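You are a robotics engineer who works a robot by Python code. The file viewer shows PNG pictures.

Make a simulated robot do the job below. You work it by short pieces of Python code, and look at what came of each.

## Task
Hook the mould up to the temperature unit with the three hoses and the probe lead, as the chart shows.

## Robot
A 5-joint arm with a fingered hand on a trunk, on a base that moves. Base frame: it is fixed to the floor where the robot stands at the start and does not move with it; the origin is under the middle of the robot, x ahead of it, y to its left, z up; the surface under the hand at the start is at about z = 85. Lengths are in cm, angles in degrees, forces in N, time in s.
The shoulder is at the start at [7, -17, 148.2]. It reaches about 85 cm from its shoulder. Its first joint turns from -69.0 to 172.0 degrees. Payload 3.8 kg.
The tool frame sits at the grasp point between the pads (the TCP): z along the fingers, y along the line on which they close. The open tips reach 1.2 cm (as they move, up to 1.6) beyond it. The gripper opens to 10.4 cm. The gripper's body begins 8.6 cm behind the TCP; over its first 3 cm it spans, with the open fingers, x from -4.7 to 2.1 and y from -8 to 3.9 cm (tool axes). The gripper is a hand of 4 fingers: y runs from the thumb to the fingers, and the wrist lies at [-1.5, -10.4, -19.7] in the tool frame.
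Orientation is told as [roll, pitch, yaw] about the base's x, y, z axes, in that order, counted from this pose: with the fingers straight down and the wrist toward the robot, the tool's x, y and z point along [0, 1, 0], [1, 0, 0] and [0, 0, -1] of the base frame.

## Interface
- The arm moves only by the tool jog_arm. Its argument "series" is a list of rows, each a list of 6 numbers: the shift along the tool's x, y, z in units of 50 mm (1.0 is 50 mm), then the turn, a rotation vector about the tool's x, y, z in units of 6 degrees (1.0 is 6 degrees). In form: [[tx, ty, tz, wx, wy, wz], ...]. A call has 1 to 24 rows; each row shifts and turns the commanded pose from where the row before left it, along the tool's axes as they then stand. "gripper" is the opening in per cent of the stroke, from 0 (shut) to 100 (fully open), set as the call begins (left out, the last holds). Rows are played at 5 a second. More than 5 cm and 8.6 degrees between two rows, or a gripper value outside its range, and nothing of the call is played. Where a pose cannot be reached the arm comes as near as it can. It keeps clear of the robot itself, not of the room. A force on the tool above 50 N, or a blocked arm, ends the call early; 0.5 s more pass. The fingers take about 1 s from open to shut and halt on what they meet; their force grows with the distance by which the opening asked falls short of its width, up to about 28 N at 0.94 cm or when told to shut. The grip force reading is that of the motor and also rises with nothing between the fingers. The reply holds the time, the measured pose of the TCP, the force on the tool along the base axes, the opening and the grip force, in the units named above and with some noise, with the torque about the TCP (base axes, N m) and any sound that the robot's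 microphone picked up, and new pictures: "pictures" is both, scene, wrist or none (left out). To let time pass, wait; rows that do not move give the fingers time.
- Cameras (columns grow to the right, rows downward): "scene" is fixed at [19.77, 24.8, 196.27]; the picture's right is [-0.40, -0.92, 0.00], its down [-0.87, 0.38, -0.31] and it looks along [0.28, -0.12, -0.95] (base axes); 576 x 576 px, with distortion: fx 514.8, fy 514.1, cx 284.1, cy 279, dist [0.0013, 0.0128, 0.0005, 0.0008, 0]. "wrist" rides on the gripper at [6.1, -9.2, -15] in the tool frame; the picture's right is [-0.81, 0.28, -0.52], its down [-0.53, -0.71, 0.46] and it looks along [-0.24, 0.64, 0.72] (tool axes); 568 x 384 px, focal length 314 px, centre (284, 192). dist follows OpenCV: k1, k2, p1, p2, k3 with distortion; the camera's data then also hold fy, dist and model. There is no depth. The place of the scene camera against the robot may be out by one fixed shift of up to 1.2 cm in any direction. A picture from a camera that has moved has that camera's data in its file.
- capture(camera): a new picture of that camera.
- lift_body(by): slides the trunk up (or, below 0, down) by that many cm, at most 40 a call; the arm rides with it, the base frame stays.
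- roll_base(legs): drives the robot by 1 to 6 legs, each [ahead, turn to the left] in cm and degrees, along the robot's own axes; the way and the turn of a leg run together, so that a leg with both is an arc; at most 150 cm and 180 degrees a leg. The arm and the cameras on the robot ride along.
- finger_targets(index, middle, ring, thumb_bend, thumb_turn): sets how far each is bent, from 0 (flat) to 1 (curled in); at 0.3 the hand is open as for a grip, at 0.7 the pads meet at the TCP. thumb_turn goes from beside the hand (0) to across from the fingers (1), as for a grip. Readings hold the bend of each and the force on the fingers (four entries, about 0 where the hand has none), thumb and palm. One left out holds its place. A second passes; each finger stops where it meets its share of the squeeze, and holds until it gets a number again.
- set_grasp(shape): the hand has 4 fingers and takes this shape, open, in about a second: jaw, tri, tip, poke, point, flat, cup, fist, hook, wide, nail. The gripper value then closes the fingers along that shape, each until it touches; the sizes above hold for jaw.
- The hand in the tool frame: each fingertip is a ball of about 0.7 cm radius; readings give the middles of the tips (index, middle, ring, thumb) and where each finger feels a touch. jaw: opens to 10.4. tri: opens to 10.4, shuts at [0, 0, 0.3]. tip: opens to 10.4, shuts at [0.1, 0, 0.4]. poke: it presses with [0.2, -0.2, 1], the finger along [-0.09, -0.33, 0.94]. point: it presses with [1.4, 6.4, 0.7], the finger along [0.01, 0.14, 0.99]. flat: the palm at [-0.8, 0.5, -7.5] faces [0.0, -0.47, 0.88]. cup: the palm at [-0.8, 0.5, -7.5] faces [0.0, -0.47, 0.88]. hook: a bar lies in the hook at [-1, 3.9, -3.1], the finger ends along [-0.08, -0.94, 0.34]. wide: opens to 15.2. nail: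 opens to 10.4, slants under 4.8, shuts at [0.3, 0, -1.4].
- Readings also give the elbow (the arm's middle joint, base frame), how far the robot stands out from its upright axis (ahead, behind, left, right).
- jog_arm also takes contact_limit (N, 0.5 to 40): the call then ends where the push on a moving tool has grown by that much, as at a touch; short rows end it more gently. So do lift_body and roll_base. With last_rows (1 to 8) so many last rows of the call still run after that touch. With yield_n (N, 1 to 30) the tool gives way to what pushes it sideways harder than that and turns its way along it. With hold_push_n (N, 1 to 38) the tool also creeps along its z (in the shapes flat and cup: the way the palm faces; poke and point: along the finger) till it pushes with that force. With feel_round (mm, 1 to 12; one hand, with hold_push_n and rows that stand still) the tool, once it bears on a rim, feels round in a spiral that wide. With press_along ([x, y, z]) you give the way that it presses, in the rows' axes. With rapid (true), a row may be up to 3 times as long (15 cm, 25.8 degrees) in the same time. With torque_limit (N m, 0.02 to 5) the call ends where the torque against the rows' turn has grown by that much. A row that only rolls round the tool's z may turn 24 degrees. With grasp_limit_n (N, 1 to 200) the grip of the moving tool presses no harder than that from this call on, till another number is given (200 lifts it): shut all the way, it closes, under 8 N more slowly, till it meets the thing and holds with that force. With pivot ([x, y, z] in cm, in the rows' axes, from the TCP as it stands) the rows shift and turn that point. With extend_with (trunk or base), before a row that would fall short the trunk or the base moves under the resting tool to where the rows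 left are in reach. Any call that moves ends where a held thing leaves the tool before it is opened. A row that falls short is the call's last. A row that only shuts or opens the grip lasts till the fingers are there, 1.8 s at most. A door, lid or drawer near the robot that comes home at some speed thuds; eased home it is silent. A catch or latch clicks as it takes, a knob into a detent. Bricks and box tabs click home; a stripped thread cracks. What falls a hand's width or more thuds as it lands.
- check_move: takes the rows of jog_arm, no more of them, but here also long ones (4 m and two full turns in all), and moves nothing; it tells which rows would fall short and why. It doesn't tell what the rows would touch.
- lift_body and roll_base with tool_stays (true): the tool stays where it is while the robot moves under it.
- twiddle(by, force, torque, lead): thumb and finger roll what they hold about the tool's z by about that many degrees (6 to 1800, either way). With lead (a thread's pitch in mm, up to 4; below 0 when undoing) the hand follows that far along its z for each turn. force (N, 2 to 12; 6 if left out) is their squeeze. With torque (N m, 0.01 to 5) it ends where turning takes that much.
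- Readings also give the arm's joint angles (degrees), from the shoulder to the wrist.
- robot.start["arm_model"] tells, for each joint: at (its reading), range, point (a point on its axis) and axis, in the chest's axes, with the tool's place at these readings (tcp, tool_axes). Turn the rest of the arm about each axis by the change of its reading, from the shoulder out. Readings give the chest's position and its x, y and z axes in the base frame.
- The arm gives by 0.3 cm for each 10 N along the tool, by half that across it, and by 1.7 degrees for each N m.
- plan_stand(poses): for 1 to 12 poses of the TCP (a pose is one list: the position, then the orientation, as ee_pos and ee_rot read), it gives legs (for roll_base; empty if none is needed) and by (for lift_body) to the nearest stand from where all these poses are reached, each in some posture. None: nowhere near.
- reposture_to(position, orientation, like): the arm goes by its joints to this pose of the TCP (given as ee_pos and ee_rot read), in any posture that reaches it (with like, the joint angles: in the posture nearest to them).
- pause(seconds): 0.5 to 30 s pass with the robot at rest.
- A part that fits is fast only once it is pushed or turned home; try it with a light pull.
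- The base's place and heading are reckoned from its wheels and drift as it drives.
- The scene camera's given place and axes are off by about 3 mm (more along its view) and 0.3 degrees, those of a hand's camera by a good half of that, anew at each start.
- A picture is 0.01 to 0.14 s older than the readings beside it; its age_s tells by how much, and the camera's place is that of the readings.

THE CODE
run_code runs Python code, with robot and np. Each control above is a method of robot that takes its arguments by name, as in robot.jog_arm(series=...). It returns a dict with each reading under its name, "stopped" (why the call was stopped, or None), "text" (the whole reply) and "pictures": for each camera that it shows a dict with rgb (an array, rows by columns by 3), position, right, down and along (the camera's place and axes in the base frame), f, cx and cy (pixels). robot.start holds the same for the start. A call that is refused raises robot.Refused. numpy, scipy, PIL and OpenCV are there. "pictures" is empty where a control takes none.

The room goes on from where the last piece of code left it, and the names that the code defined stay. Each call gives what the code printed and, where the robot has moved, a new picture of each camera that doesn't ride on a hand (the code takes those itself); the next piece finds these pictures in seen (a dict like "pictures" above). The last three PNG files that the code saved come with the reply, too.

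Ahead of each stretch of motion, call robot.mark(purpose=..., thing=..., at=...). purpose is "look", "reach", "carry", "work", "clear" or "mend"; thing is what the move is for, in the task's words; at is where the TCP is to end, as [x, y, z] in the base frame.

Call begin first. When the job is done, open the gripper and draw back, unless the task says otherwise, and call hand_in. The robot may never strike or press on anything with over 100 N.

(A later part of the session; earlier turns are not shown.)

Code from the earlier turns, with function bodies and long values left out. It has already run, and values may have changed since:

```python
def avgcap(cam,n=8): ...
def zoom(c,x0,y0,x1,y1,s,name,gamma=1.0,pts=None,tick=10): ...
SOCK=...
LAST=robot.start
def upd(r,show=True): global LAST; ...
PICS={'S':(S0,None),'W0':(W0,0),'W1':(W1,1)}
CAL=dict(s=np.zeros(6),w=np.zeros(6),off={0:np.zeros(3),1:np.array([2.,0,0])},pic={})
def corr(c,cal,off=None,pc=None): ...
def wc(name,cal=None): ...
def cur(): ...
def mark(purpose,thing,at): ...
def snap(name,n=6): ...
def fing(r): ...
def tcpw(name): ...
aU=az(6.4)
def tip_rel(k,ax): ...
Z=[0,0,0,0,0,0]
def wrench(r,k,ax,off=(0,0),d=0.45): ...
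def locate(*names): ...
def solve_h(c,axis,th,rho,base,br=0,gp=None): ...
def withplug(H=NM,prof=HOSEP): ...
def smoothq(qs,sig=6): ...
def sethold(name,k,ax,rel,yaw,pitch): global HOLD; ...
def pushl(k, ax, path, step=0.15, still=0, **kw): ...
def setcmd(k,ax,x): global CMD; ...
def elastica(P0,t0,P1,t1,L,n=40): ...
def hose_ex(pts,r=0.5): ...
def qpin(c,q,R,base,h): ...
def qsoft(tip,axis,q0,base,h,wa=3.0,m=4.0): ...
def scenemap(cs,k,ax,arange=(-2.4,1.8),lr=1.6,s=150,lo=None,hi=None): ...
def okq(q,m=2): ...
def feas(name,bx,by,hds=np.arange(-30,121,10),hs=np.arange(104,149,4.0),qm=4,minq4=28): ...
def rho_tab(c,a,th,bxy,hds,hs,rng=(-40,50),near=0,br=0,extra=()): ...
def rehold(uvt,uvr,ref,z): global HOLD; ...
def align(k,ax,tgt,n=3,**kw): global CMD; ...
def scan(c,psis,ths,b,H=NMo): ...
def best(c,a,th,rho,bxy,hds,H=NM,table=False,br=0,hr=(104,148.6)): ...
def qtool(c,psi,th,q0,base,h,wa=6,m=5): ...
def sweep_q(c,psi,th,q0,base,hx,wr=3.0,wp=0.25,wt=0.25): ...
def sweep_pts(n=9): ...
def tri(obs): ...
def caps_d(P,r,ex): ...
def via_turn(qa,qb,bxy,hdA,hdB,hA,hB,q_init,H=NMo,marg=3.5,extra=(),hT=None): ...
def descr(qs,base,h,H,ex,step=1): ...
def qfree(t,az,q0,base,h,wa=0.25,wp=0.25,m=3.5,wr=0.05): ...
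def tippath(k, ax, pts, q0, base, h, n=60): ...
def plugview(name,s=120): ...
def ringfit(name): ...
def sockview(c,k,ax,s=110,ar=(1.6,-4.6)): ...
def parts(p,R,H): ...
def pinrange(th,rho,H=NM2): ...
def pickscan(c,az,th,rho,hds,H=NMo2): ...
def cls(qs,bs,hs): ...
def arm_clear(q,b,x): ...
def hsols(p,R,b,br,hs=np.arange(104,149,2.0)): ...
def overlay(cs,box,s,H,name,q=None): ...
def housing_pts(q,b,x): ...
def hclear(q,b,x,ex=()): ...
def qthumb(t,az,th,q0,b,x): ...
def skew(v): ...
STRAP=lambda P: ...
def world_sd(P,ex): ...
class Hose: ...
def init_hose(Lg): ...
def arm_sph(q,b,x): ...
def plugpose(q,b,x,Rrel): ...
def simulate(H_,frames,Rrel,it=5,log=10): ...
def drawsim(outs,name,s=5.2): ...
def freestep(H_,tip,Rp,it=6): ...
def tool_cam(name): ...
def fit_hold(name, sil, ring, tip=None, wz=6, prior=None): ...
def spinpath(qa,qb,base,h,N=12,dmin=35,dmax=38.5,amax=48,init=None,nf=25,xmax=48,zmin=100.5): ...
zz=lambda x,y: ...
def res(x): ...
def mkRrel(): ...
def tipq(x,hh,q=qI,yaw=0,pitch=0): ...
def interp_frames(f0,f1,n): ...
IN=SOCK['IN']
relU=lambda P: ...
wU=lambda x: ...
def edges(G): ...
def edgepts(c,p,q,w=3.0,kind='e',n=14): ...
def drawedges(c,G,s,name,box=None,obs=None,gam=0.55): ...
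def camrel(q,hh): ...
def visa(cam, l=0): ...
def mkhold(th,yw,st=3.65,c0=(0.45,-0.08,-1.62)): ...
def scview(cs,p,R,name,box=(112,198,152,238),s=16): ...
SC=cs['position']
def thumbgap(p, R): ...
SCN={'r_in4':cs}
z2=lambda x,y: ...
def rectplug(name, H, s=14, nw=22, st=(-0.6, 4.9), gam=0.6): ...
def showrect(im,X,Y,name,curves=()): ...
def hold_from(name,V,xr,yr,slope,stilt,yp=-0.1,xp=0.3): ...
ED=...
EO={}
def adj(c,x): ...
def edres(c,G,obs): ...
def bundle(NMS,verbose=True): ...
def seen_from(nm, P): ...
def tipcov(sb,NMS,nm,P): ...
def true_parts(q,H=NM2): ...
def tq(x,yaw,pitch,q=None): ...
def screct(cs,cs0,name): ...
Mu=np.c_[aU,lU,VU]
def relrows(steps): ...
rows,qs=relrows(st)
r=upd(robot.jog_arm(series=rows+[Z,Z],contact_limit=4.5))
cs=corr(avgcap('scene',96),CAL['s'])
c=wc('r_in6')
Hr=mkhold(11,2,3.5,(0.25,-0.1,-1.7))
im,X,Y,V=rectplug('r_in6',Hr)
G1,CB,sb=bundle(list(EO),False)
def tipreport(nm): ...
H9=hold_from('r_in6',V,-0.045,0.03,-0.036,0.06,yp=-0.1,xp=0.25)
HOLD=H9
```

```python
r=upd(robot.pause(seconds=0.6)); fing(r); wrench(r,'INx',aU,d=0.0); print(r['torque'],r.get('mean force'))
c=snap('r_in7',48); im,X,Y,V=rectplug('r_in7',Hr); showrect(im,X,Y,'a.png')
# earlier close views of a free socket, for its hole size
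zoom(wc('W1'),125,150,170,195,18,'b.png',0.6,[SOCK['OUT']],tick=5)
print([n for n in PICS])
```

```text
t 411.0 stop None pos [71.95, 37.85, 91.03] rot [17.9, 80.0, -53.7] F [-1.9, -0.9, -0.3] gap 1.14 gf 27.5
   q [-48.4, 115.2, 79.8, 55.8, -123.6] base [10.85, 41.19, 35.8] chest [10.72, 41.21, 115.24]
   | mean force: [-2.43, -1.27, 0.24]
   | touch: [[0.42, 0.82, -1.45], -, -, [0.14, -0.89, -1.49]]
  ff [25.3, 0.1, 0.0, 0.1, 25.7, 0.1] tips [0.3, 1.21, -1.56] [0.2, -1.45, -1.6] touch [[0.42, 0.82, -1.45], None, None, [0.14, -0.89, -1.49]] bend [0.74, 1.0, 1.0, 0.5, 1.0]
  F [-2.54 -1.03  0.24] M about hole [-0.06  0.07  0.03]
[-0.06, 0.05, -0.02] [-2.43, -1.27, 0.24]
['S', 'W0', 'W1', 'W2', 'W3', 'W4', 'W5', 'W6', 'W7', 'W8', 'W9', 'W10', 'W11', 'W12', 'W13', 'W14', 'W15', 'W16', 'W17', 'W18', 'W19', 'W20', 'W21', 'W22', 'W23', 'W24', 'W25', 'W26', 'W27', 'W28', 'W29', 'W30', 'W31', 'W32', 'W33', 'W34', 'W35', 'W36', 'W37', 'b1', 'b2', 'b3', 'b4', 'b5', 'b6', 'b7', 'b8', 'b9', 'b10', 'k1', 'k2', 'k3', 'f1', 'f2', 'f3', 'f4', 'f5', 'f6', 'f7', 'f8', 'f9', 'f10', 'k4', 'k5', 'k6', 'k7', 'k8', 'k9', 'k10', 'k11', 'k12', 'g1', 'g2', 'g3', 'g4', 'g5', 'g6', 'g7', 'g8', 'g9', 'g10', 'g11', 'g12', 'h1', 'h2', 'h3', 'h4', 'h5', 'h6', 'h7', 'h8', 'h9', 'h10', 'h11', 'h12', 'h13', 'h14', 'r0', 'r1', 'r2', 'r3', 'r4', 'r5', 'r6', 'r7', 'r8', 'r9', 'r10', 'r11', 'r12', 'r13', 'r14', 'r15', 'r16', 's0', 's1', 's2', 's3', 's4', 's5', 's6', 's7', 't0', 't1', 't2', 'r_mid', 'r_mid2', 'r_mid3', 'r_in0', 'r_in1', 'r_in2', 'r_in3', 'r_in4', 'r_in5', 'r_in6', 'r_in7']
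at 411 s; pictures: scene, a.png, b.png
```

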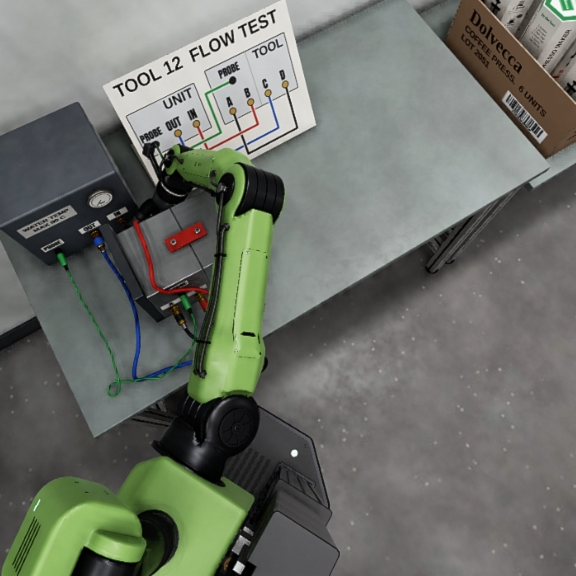

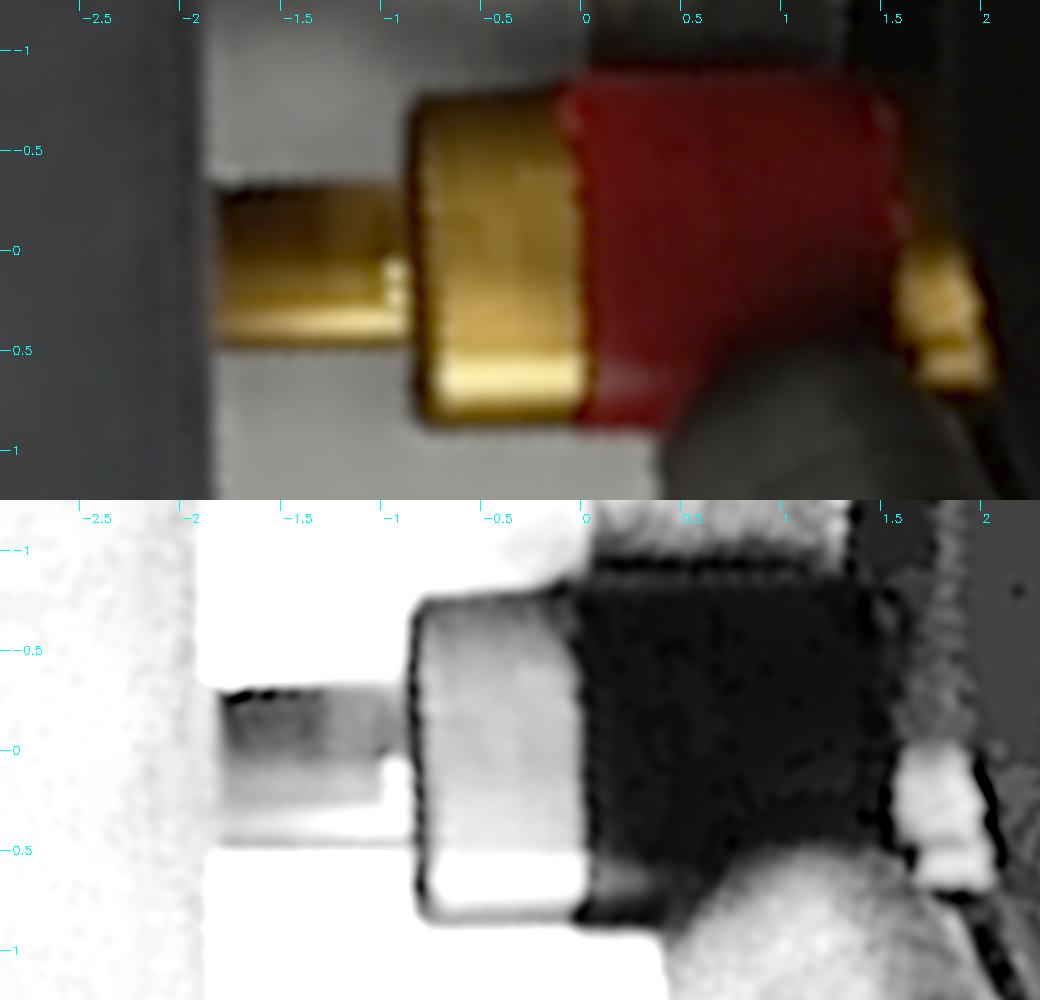

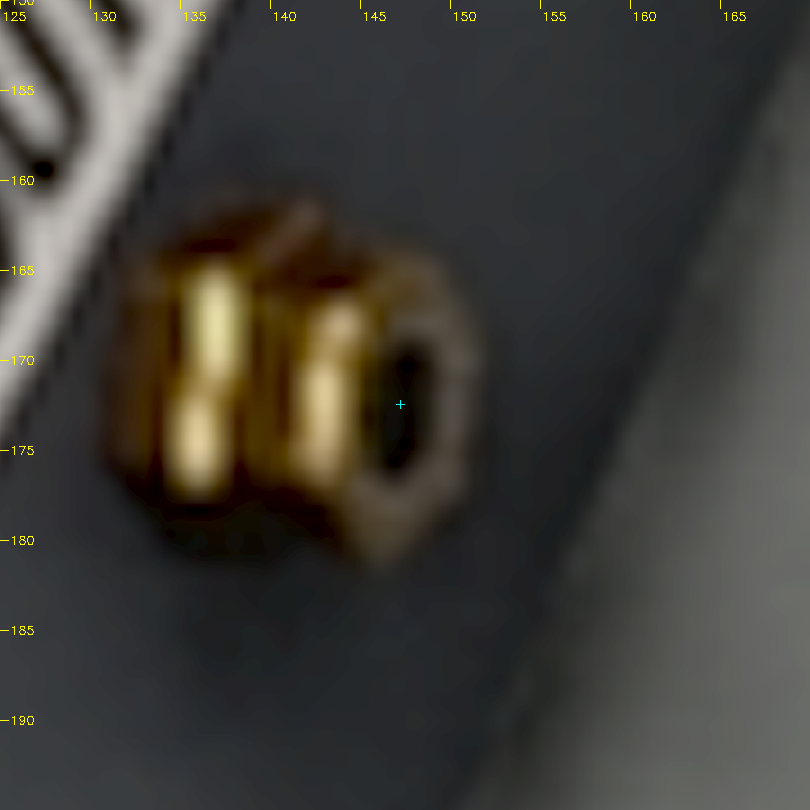

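```python
st=[((-0.14,-0.09,0),0,0),((-0.25,-0.24,-0.02),0,0),((-0.26,-0.40,-0.03),0,0),((-0.17,-0.44,-0.03),0,0),((-0.06,-0.39,-0.03),0,0),((0.05,-0.335,-0.03),0,0),((0.16,-0.28,-0.03),0,0),((0.27,-0.225,-0.03),0,0),((0.38,-0.17,-0.03),0,0)]
rows,qs=relrows(st)
r=upd(robot.jog_arm(series=rows+[Z,Z,Z])); CMD=None; fing(r); print(tip_rel('INx',aU)); wrench(r,'INx',aU,d=0.2); print(r['torque'])
c=snap('r_in8',48); im,X,Y,V=rectplug('r_in8',Hr); showrect(im,X,Y,'a.png')
cs=corr(avgcap('scene',96),CAL['s']); SCN['r_in8']=cs; screct(cs,SCN['r_in4'],'b.png')
drawedges(adj(c,np.r_[-0.4,0.2,-0.15,0,0,-0.2]),G1,2,'c.png')
```

```text
t 413.4 stop None pos [72.42, 37.89, 90.77] rot [16.4, 79.0, -55.3] F [-5.3, -1.7, -0.2] gap 1.15 gf 27.8
   q [-48.9, 115.9, 79.2, 55.7, -123.5] base [10.85, 41.18, 35.7] chest [10.57, 41.38, 115.29]
   | mean force: [-4.87, -0.84, 0.4]
   | touch: [[0.35, 0.8, -1.47], -, -, [0.19, -0.94, -1.58]]
   | joints allow a turn about the tool's z of: [0.0, 0.0]
  ff [25.2, 0.0, 0.0, 0.0, 25.1, 0.0] tips [0.3, 1.21, -1.56] [0.32, -1.45, -1.54] touch [[0.35, 0.8, -1.47], None, None, [0.19, -0.94, -1.58]] bend [0.74, 1.0, 1.0, 0.5, 1.0]
[ 0.45  0.3  -0.09]
  F [-4.93 -0.36  0.4 ] M about hole [-0.04  0.09 -0.04]
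[-0.04, 0.05, -0.07]
at 413 s; pictures: scene, a.png, b.png, c.png
```

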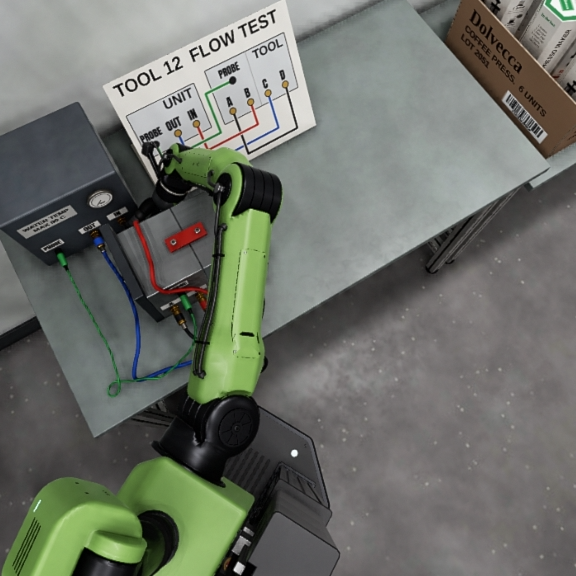

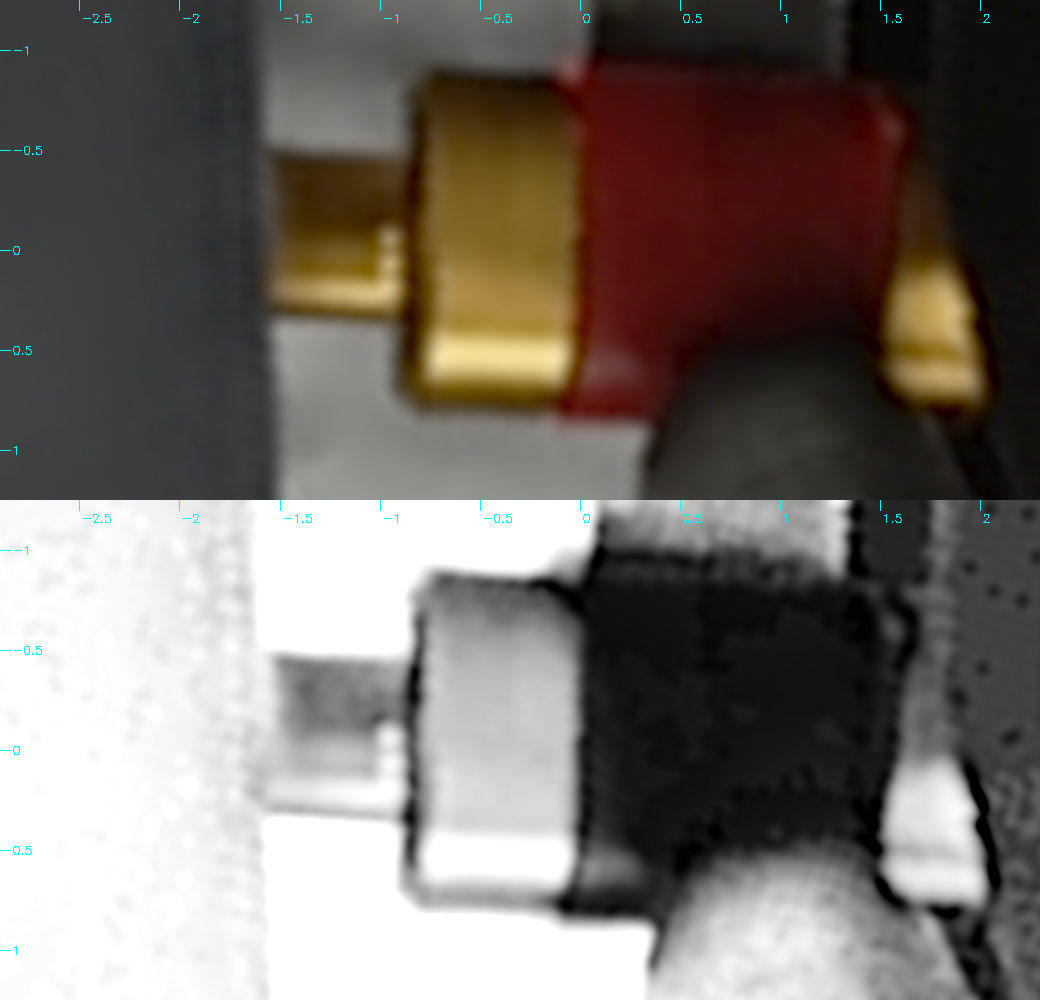

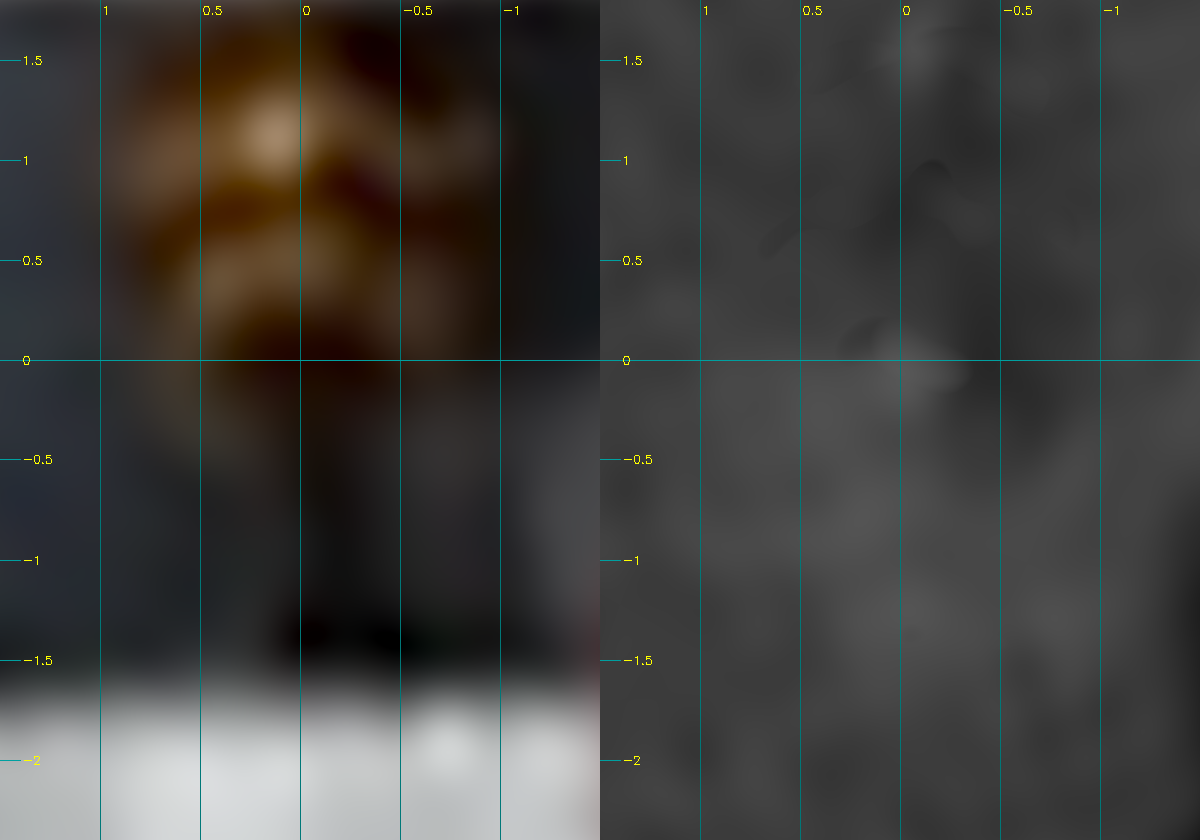

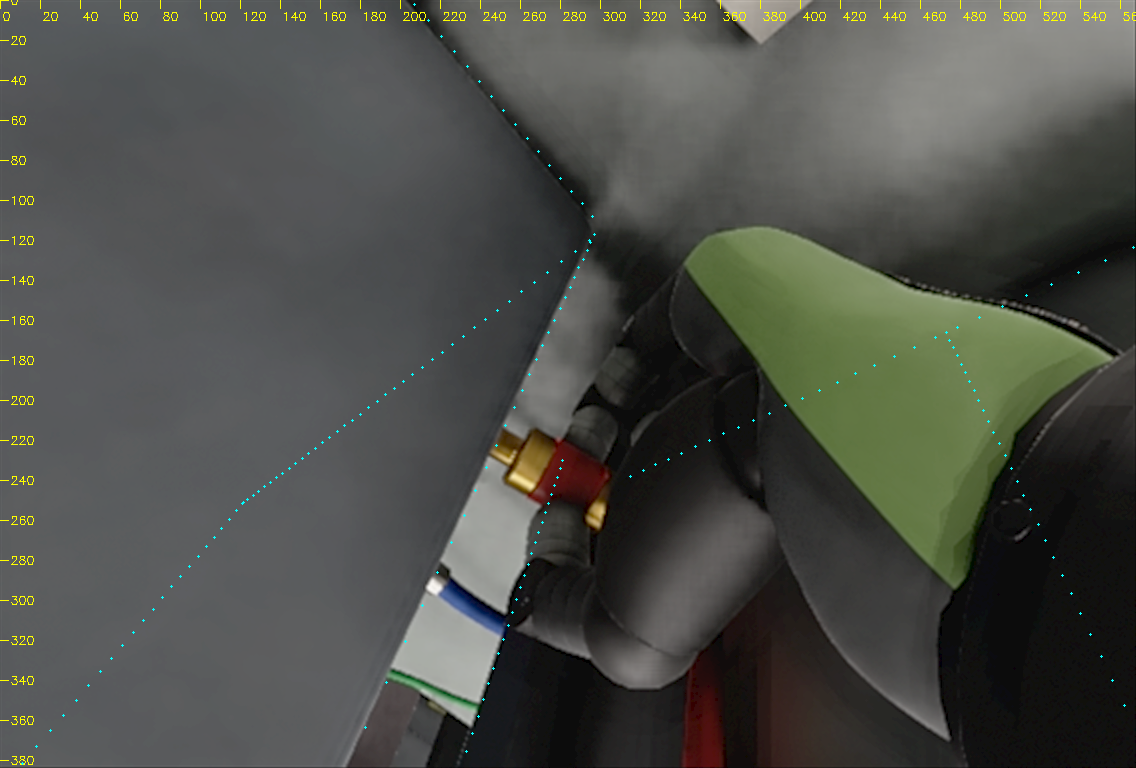

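```python
c=wc('r_in8'); ED['r_in8']=dict(U_fr=((289,128),(171,378)),U_rb=((211,5),(288,97)),P_bo=((256,305),(231,378)))
EO['r_in8']={k:edgepts(c,*v,3.0)[0] for k,v in ED['r_in8'].items()}
G1,CB,sb=bundle(list(EO),False)
H10=hold_from('r_in8',V,-0.08,-0.03,0.042,0.07,yp=-0.1,xp=0.3); H10['tip']=H10['tip']-H10['ax']*0.04; HOLD=H10; tipreport('r_in8')
p0,R0,q0,base,h=cur(); DL=relU(seen_from('r_in8',p0))[0]-relU(p0)[0]; print('DL',DL)
for d,dy,dp in (((0,0,0),0,0),((-0.2,1.3,0),0,0),((0.4,1.3,0),0,0),((0.4,1.3,0),-3,0),((1.0,1.3,0),-6,0),((0.75,1.3,0),-6,0),((0.75,1.3,0),-9,-3),((0.75,1.3,0),-6,-5)):
    rows,qs=relrows([(d,dy,dp)]); cl,ix=true_parts(qs[0]); print(d,dy,dp,cl,ix[2:4],'hous %.1f'%hclear(qs[0],base,h))
```

```text
depth 17.20 pinch [ 0.3  -0.1  -1.66] station 3.55 theta 11.6 yaw 5.2
tip [ 0.39  0.02 -0.24] yaw 23.4 pitch -4.2 scene apparent [ 0.26 -0.  ] pinch [-2.87 -1.37  0.02] by cur [ 0.54  0.16 -0.27]
DL [-0.39  0.15 -0.19]
(0, 0, 0) 0 0 [2.56 2.61 1.07 1.38 4.05 4.75 1.65] [49 35] hous 1.6
(-0.2, 1.3, 0) 0 0 [1.47 3.74 0.86 1.18 3.79 5.2  1.69] [49  9] hous 1.8
(0.4, 1.3, 0) 0 0 [1.91 4.37 1.45 0.65 3.45 4.93 1.79] [49 35] hous 2.3
(0.4, 1.3, 0) -3 0 [1.98 3.6  1.1  0.87 3.61 5.17 1.69] [49 35] hous 1.8
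(1.0, 1.3, 0) -6 0 [2.51 3.5  1.14 0.51 3.45 5.14 1.69] [55 35] hous 1.8
(0.75, 1.3, 0) -6 0 [2.31 3.23 0.91 0.75 3.57 5.27 1.65] [55 35] hous 1.5
(0.75, 1.3, 0) -9 -3 [2.5  3.12 0.72 0.83 3.54 5.03 1.59] [49 35] hous 1.4
(0.75, 1.3, 0) -6 -5 [2.52 4.4  1.04 0.46 3.35 4.33 1.73] [49 35] hous 2.3
at 413 s; pictures: none, as the robot has not moved
```

```python
n=9; st=[((-0.08*np.sin(np.pi*t)+0.1*t*t,1.38*t,-0.1*t),-3*t,0) for t in np.linspace(0,1,n+1)[1:]]
rows,qs=relrows(st); print(min(true_parts(q)[0].min() for q in qs),min(hclear(q,base,h) for q in qs))
r=upd(robot.jog_arm(series=rows+[Z,Z,Z],contact_limit=12)); CMD=None; fing(r); wrench(r,'INx',aU,d=0.4); print(r['torque'])
c=snap('r_in9',48); drawedges(adj(c,np.r_[-0.4,0.2,-0.15,0,0,-0.2]),G1,2,'c.png')
Hr=mkhold(-10,3,3.5,(0.28,-0.1,-1.66)); im,X,Y,V=rectplug('r_in9',Hr); showrect(im,X,Y,'a.png')
cs=corr(avgcap('scene',96),CAL['s']); SCN['r_in9']=cs; screct(cs,SCN['r_in4'],'b.png')
p0,R0,q0,base,h=cur(); print('pinch',relU(p0+R0@np.array([0.26,-0.1,-1.65]))[0]+DL)
```

```text
0.7960968843219072 1.4481762861591532
t 416.0 stop None pos [72.46, 39.04, 90.83] rot [17.5, 78.8, -57.4] F [-2.8, -6.4, 0.4] gap 1.21 gf 28.1
   q [-47.6, 115.7, 82.7, 50.4, -120.6] base [10.86, 41.19, 35.8] chest [10.64, 41.42, 115.35]
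   | mean force: [-3.7, -5.92, 0.51]
   | touch: [[0.39, 0.78, -1.51], -, -, [0.29, -0.95, -1.45]]
   | joints allow a turn about the tool's z of: [0.0, 0.0]
  ff [27.0, 0.1, 0.0, 0.0, 26.3, 0.0] tips [0.3, 1.21, -1.56] [0.33, -1.44, -1.62] touch [[0.39, 0.78, -1.51], None, None, [0.29, -0.95, -1.45]] bend [0.74, 1.0, 1.0, 0.5, 1.0]
  F [-4.26 -5.53  0.51] M about hole [-0.05  0.09 -0.02]
[-0.04, 0.05, -0.28]
pinch [-2.7  -0.16 -0.08]
at 416 s; pictures: scene, c.png, a.png, b.png
```

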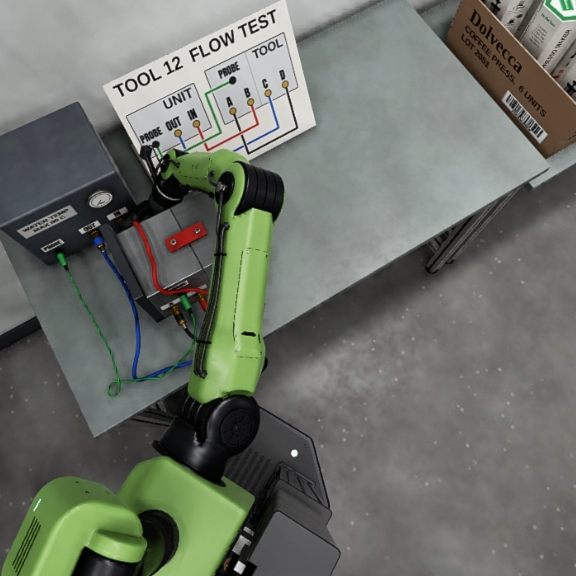

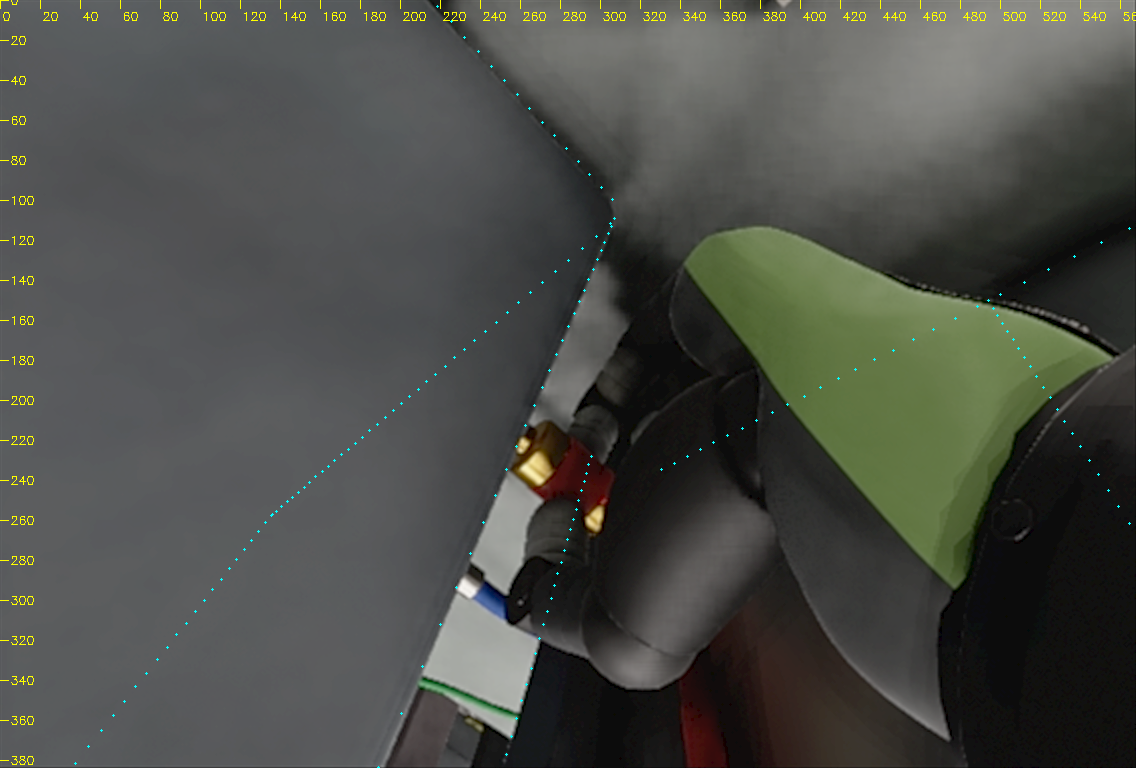

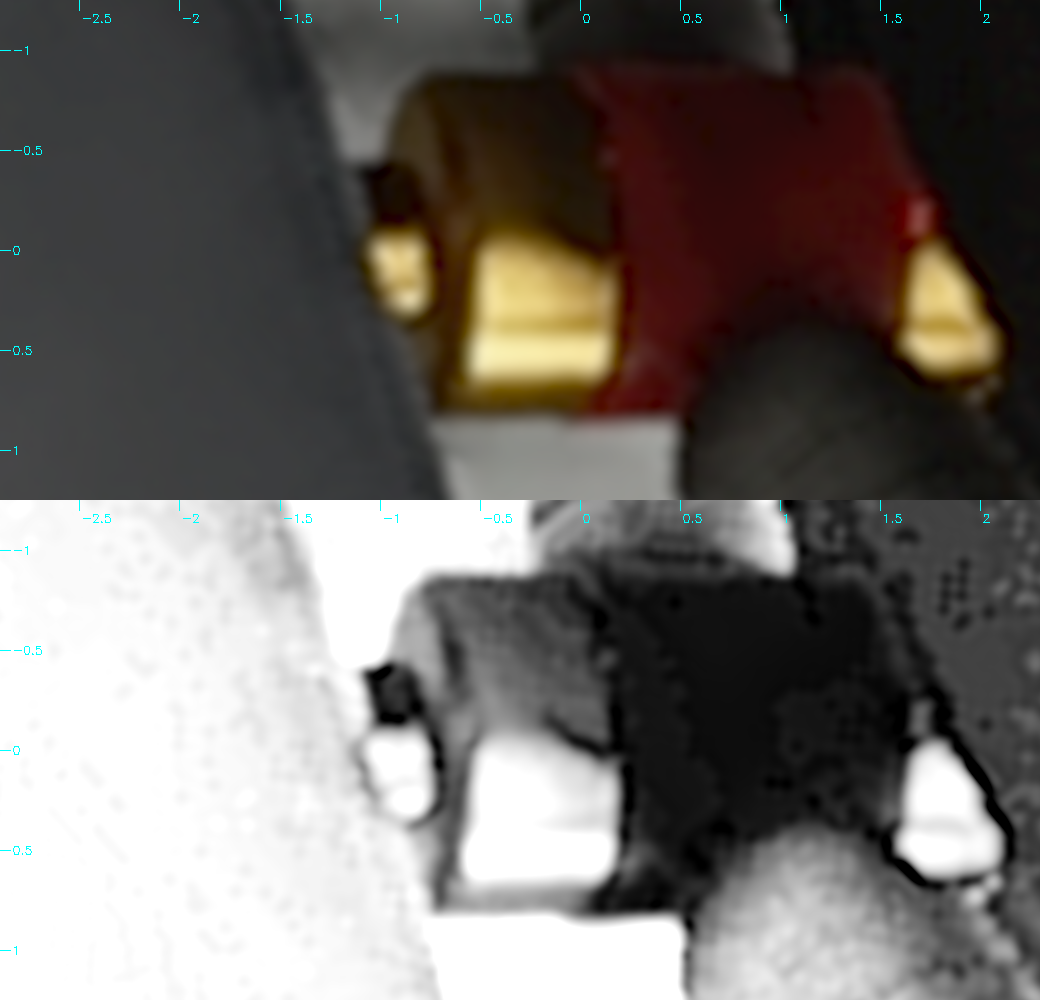

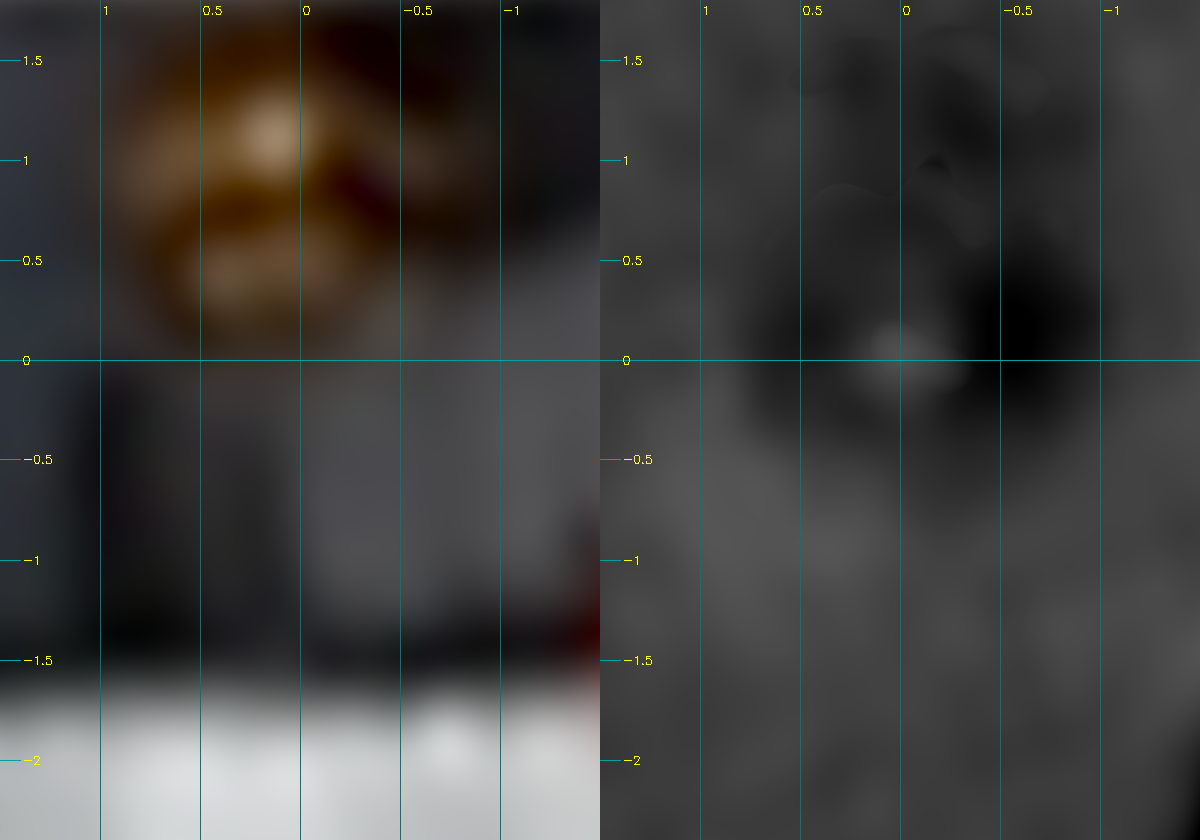

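```python
c=wc('r_in9'); ED['r_in9']=dict(U_fr=((302,122),(270,193)),U_rb=((219,5),(299,90)),P_bo=((269,326),(252,378)))
EO['r_in9']={k:edgepts(c,*v,3.0)[0] for k,v in ED['r_in9'].items()}
G1,CB,sb=bundle(list(EO),False)
H11=hold_from('r_in9',V,-0.06,-0.03,-0.02,0.27,yp=-0.1,xp=0.3); H11['tip']=H11['tip']-H11['ax']*0.04; HOLD=H11; tipreport('r_in9')
p0,R0,q0,base,h=cur(); print('DL',relU(seen_from('r_in9',p0))[0]-relU(p0)[0])
for d,dy,dp in (((0,0,0),0,0),((0.9,0.2,0),0,0),((1.1,0.2,0),0,0),((1.1,0.2,0),-3,0),((1.1,0.2,0),-3,3),((1.1,0.2,0),-6,0)):
    rows,qs=relrows([(d,dy,dp)]); cl,ix=true_parts(qs[0]); print(d,dy,dp,cl,ix[2:4],'hous %.1f'%hclear(qs[0],base,h))
```

```text
depth 16.91 pinch [ 0.3  -0.1  -1.75] station 3.54 theta -3.5 yaw 6.6
tip [ 0.9  -0.04 -0.16] yaw 5.1 pitch -2.6 scene apparent [ 0.81 -0.05] pinch [-2.64 -0.25 -0.03] by cur [ 0.89  0.11 -0.08]
DL [-0.32  0.19 -0.19]
(0, 0, 0) 0 0 [1.92 3.27 0.95 1.02 3.83 5.25 1.53] [55 35] hous 1.5
(0.9, 0.2, 0) 0 0 [2.55 4.45 1.74 0.13 3.3  4.83 1.69] [55 35] hous 2.3
(1.1, 0.2, 0) 0 0 [ 2.72  4.67  1.92 -0.06  3.22  4.73  1.73] [55 35] hous 2.5
(1.1, 0.2, 0) -3 0 [2.78 3.95 1.38 0.16 3.36 4.98 1.63] [55 35] hous 1.9
(1.1, 0.2, 0) -3 3 [2.63 3.33 0.82 0.12 3.48 4.92 1.61] [56  8] hous 1.2
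(1.1, 0.2, 0) -6 0 [2.83 3.25 0.7  0.38 3.49 5.12 1.52] [56 35] hous 1.1
at 416 s; pictures: none, as the robot has not moved
```

```python
n=7; st=[((0.95*t,0.12*min(1,2*t),-0.02*t),-3*t,0) for t in np.linspace(0,1,n+1)[1:]]
rows,qs=relrows(st)
r=upd(robot.jog_arm(series=rows+[Z,Z],contact_limit=22)); CMD=None; fing(r); wrench(r,'INx',aU,d=0.6); print(r['torque'])
p0,R0,q0,base,h=cur(); print('pinch',relU(p0+R0@np.array([0.26,-0.1,-1.65]))[0]+DL)
c=snap('r_in10',32); zoom(c,220,170,340,290,8,'a.png',0.5,tick=10)
```

```text
t 418.0 stop None pos [73.14, 39.39, 90.55] rot [13.9, 78.3, -64.0] F [-13.8, -7.8, 0.8] gap 1.2 gf 27.7
   q [-47.1, 116.1, 83.5, 48.2, -117.2] base [10.85, 41.18, 35.7] chest [10.43, 41.27, 114.97]
   | mean force: [-13.73, -7.73, 0.83]
   | touch: [[0.44, 0.9, -1.5], -, -, [0.04, -0.94, -1.6]]
   | joints allow a turn about the tool's z of: [0.0, 0.0]
  ff [26.7, 0.0, 0.0, 0.1, 27.1, 0.0] tips [0.3, 1.21, -1.56] [0.07, -1.42, -1.63] touch [[0.44, 0.9, -1.5], None, None, [0.04, -0.94, -1.6]] bend [0.74, 1.0, 1.0, 0.5, 1.0]
  F [-14.42  -6.34   0.83] M about hole [-0.04  0.15  0.1 ]
[-0.02, 0.03, -0.34]
pinch [-2.07  0.1  -0.34]
at 418 s; pictures: scene, a.png
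```

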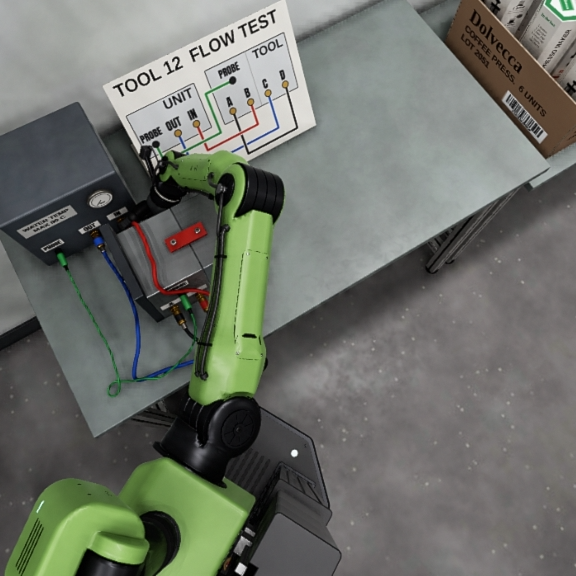

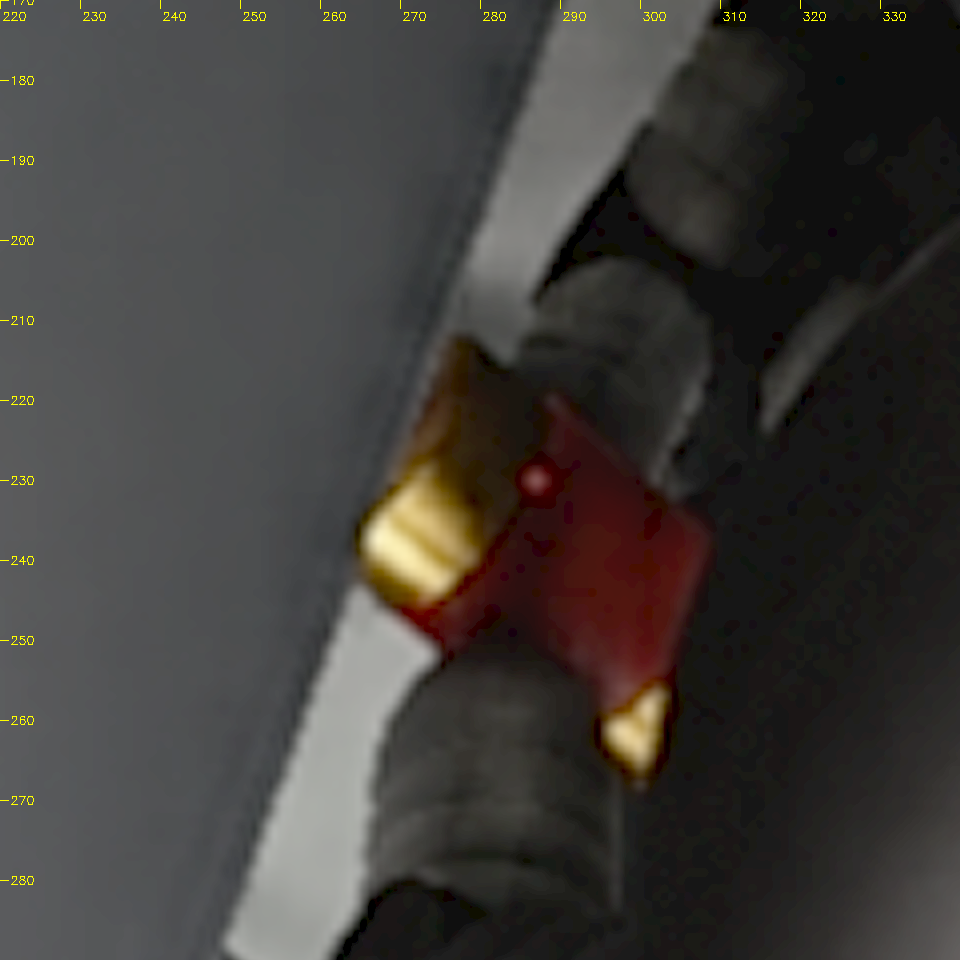

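```python
st=[((0.05,-0.1,0.12),0,0),((0.15,-0.18,0.22),0,0),((0.28,-0.2,0.25),0,0),((0.41,-0.22,0.27),0,0),((0.54,-0.24,0.29),0,0)]
rows,qs=relrows(st); print(true_parts(qs[-1])[0])
r=upd(robot.jog_arm(series=rows+[Z,Z],contact_limit=14)); CMD=None; fing(r); wrench(r,'INx',aU,d=0.6); print(r['torque'])
p0,R0,q0,base,h=cur(); print('pinch',relU(p0+R0@np.array([0.26,-0.1,-1.65]))[0]+DL)
c=snap('r_in11',32); zoom(c,220,170,340,290,8,'a.png',0.5,tick=10)
```

```text
[2.78 3.71 1.36 0.28 3.46 4.92 1.61]
t 419.6 stop None pos [73.38, 39.38, 90.91] rot [11.2, 77.9, -66.6] F [-17.8, -1.7, -5.4] gap 1.06 gf 28.4
   q [-47.3, 116.8, 82.7, 48.9, -116.6] base [10.85, 41.18, 35.8] chest [10.49, 41.33, 115.06]
   | mean force: [-17.33, -2.55, -5.52]
   | touch: [[0.46, 1.06, -1.54], -, -, [0.03, -0.68, -1.64]]
   | joints allow a turn about the tool's z of: [0.0, 0.0]
  ff [26.3, 0.1, 0.0, 0.0, 21.9, 0.0] tips [0.27, 1.27, -1.31] [0.02, -1.25, -1.68] touch [[0.46, 1.06, -1.54], None, None, [0.03, -0.68, -1.64]] bend [0.74, 1.0, 1.0, 0.5, 1.0]
  F [-17.5   -0.84  -5.52] M about hole [-0.03  0.03  0.02]
[0.05, 0.14, -0.3]
pinch [-1.83  0.07  0.03]
at 420 s; pictures: scene, a.png
```

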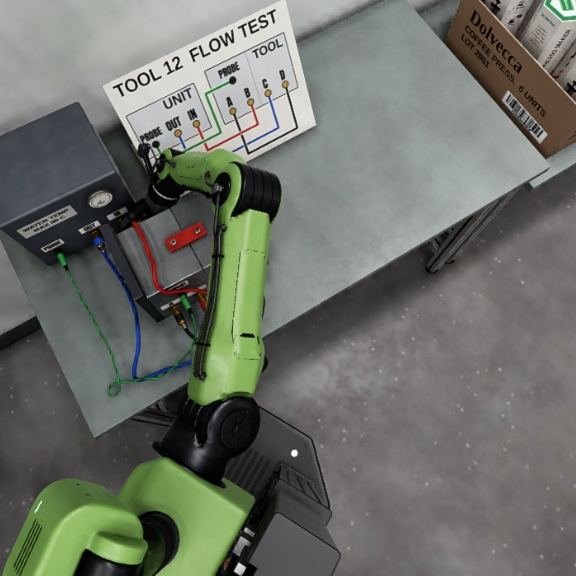

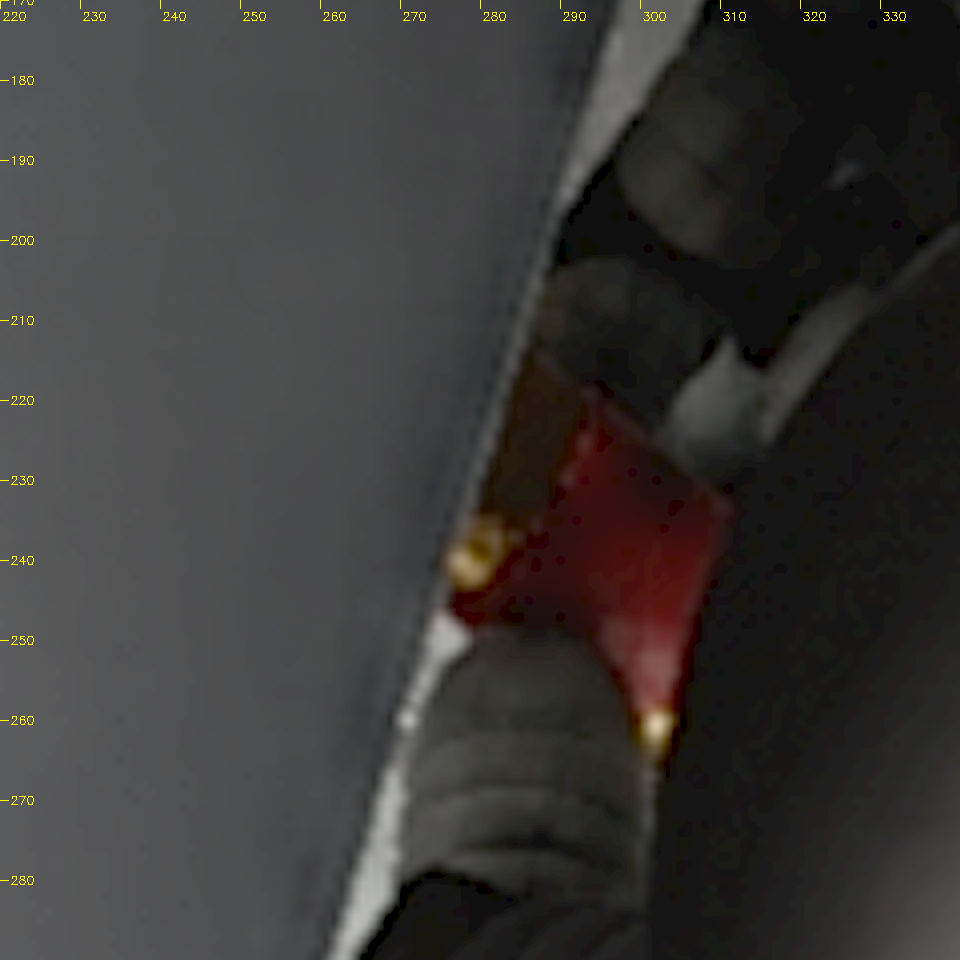

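```python
def measure_ring(nm,th,yw):
    Hr=mkhold(th,yw,3.25,(0.2,-0.05,-1.66)); return rectplug(nm,Hr)
im,X,Y,V=measure_ring('r_in11',-8,2); showrect(im,X,Y,'a.png')
im0,X,Y,V0=measure_ring('r_in10',-8,4); showrect(im0,X,Y,'b.png')
drawedges(adj(wc('r_in11'),np.r_[-0.4,0.2,-0.15,0,0,-0.2]),G1,2,'c.png')
print(LAST['text'])
```

```text
time_s: 419.6
ee_pos: [73.38, 39.38, 90.91]
ee_rot: [11.2, 77.9, -66.6]
force: [-17.8, -1.7, -5.4]
mean force: [-17.33, -2.55, -5.52]
torque: [0.05, 0.14, -0.3]
finger_gap: 1.06
gripper_force: 28.4
shape: nail
bend: [0.74, 1.0, 1.0, 0.5, 1.0]
finger forces: [26.3, 0.1, 0.0, 0.0, 21.9, 0.0]
fingertips: [[0.27, 1.27, -1.31], [-0.83, -0.31, -5.85], [-2.46, -0.39, -6.61], [0.02, -1.25, -1.68]]
touch: [[0.46, 1.06, -1.54], -, -, [0.03, -0.68, -1.64]]
joint angles: [-47.3, 116.8, 0.0, 82.7, 0.0, 48.9, -116.6]
elbow: [54.86, 14.84, 123.27]
joints allow a turn about the tool's z of: [0.0, 0.0]
trunk travel left (down, up): [-60.5, 33.5]
robot x, y, heading: [10.85, 41.18, 35.8]
stands out: [51.2, 27.2, 30.9, 59.3]
chest position: [10.49, 41.33, 115.06]
chest axes: [[0.8126, 0.5828, 0.0019], [-0.5828, 0.8126, -0.0007], [-0.002, -0.0005, 1.0]]
at 420 s; pictures: a.png, b.png, c.png
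```

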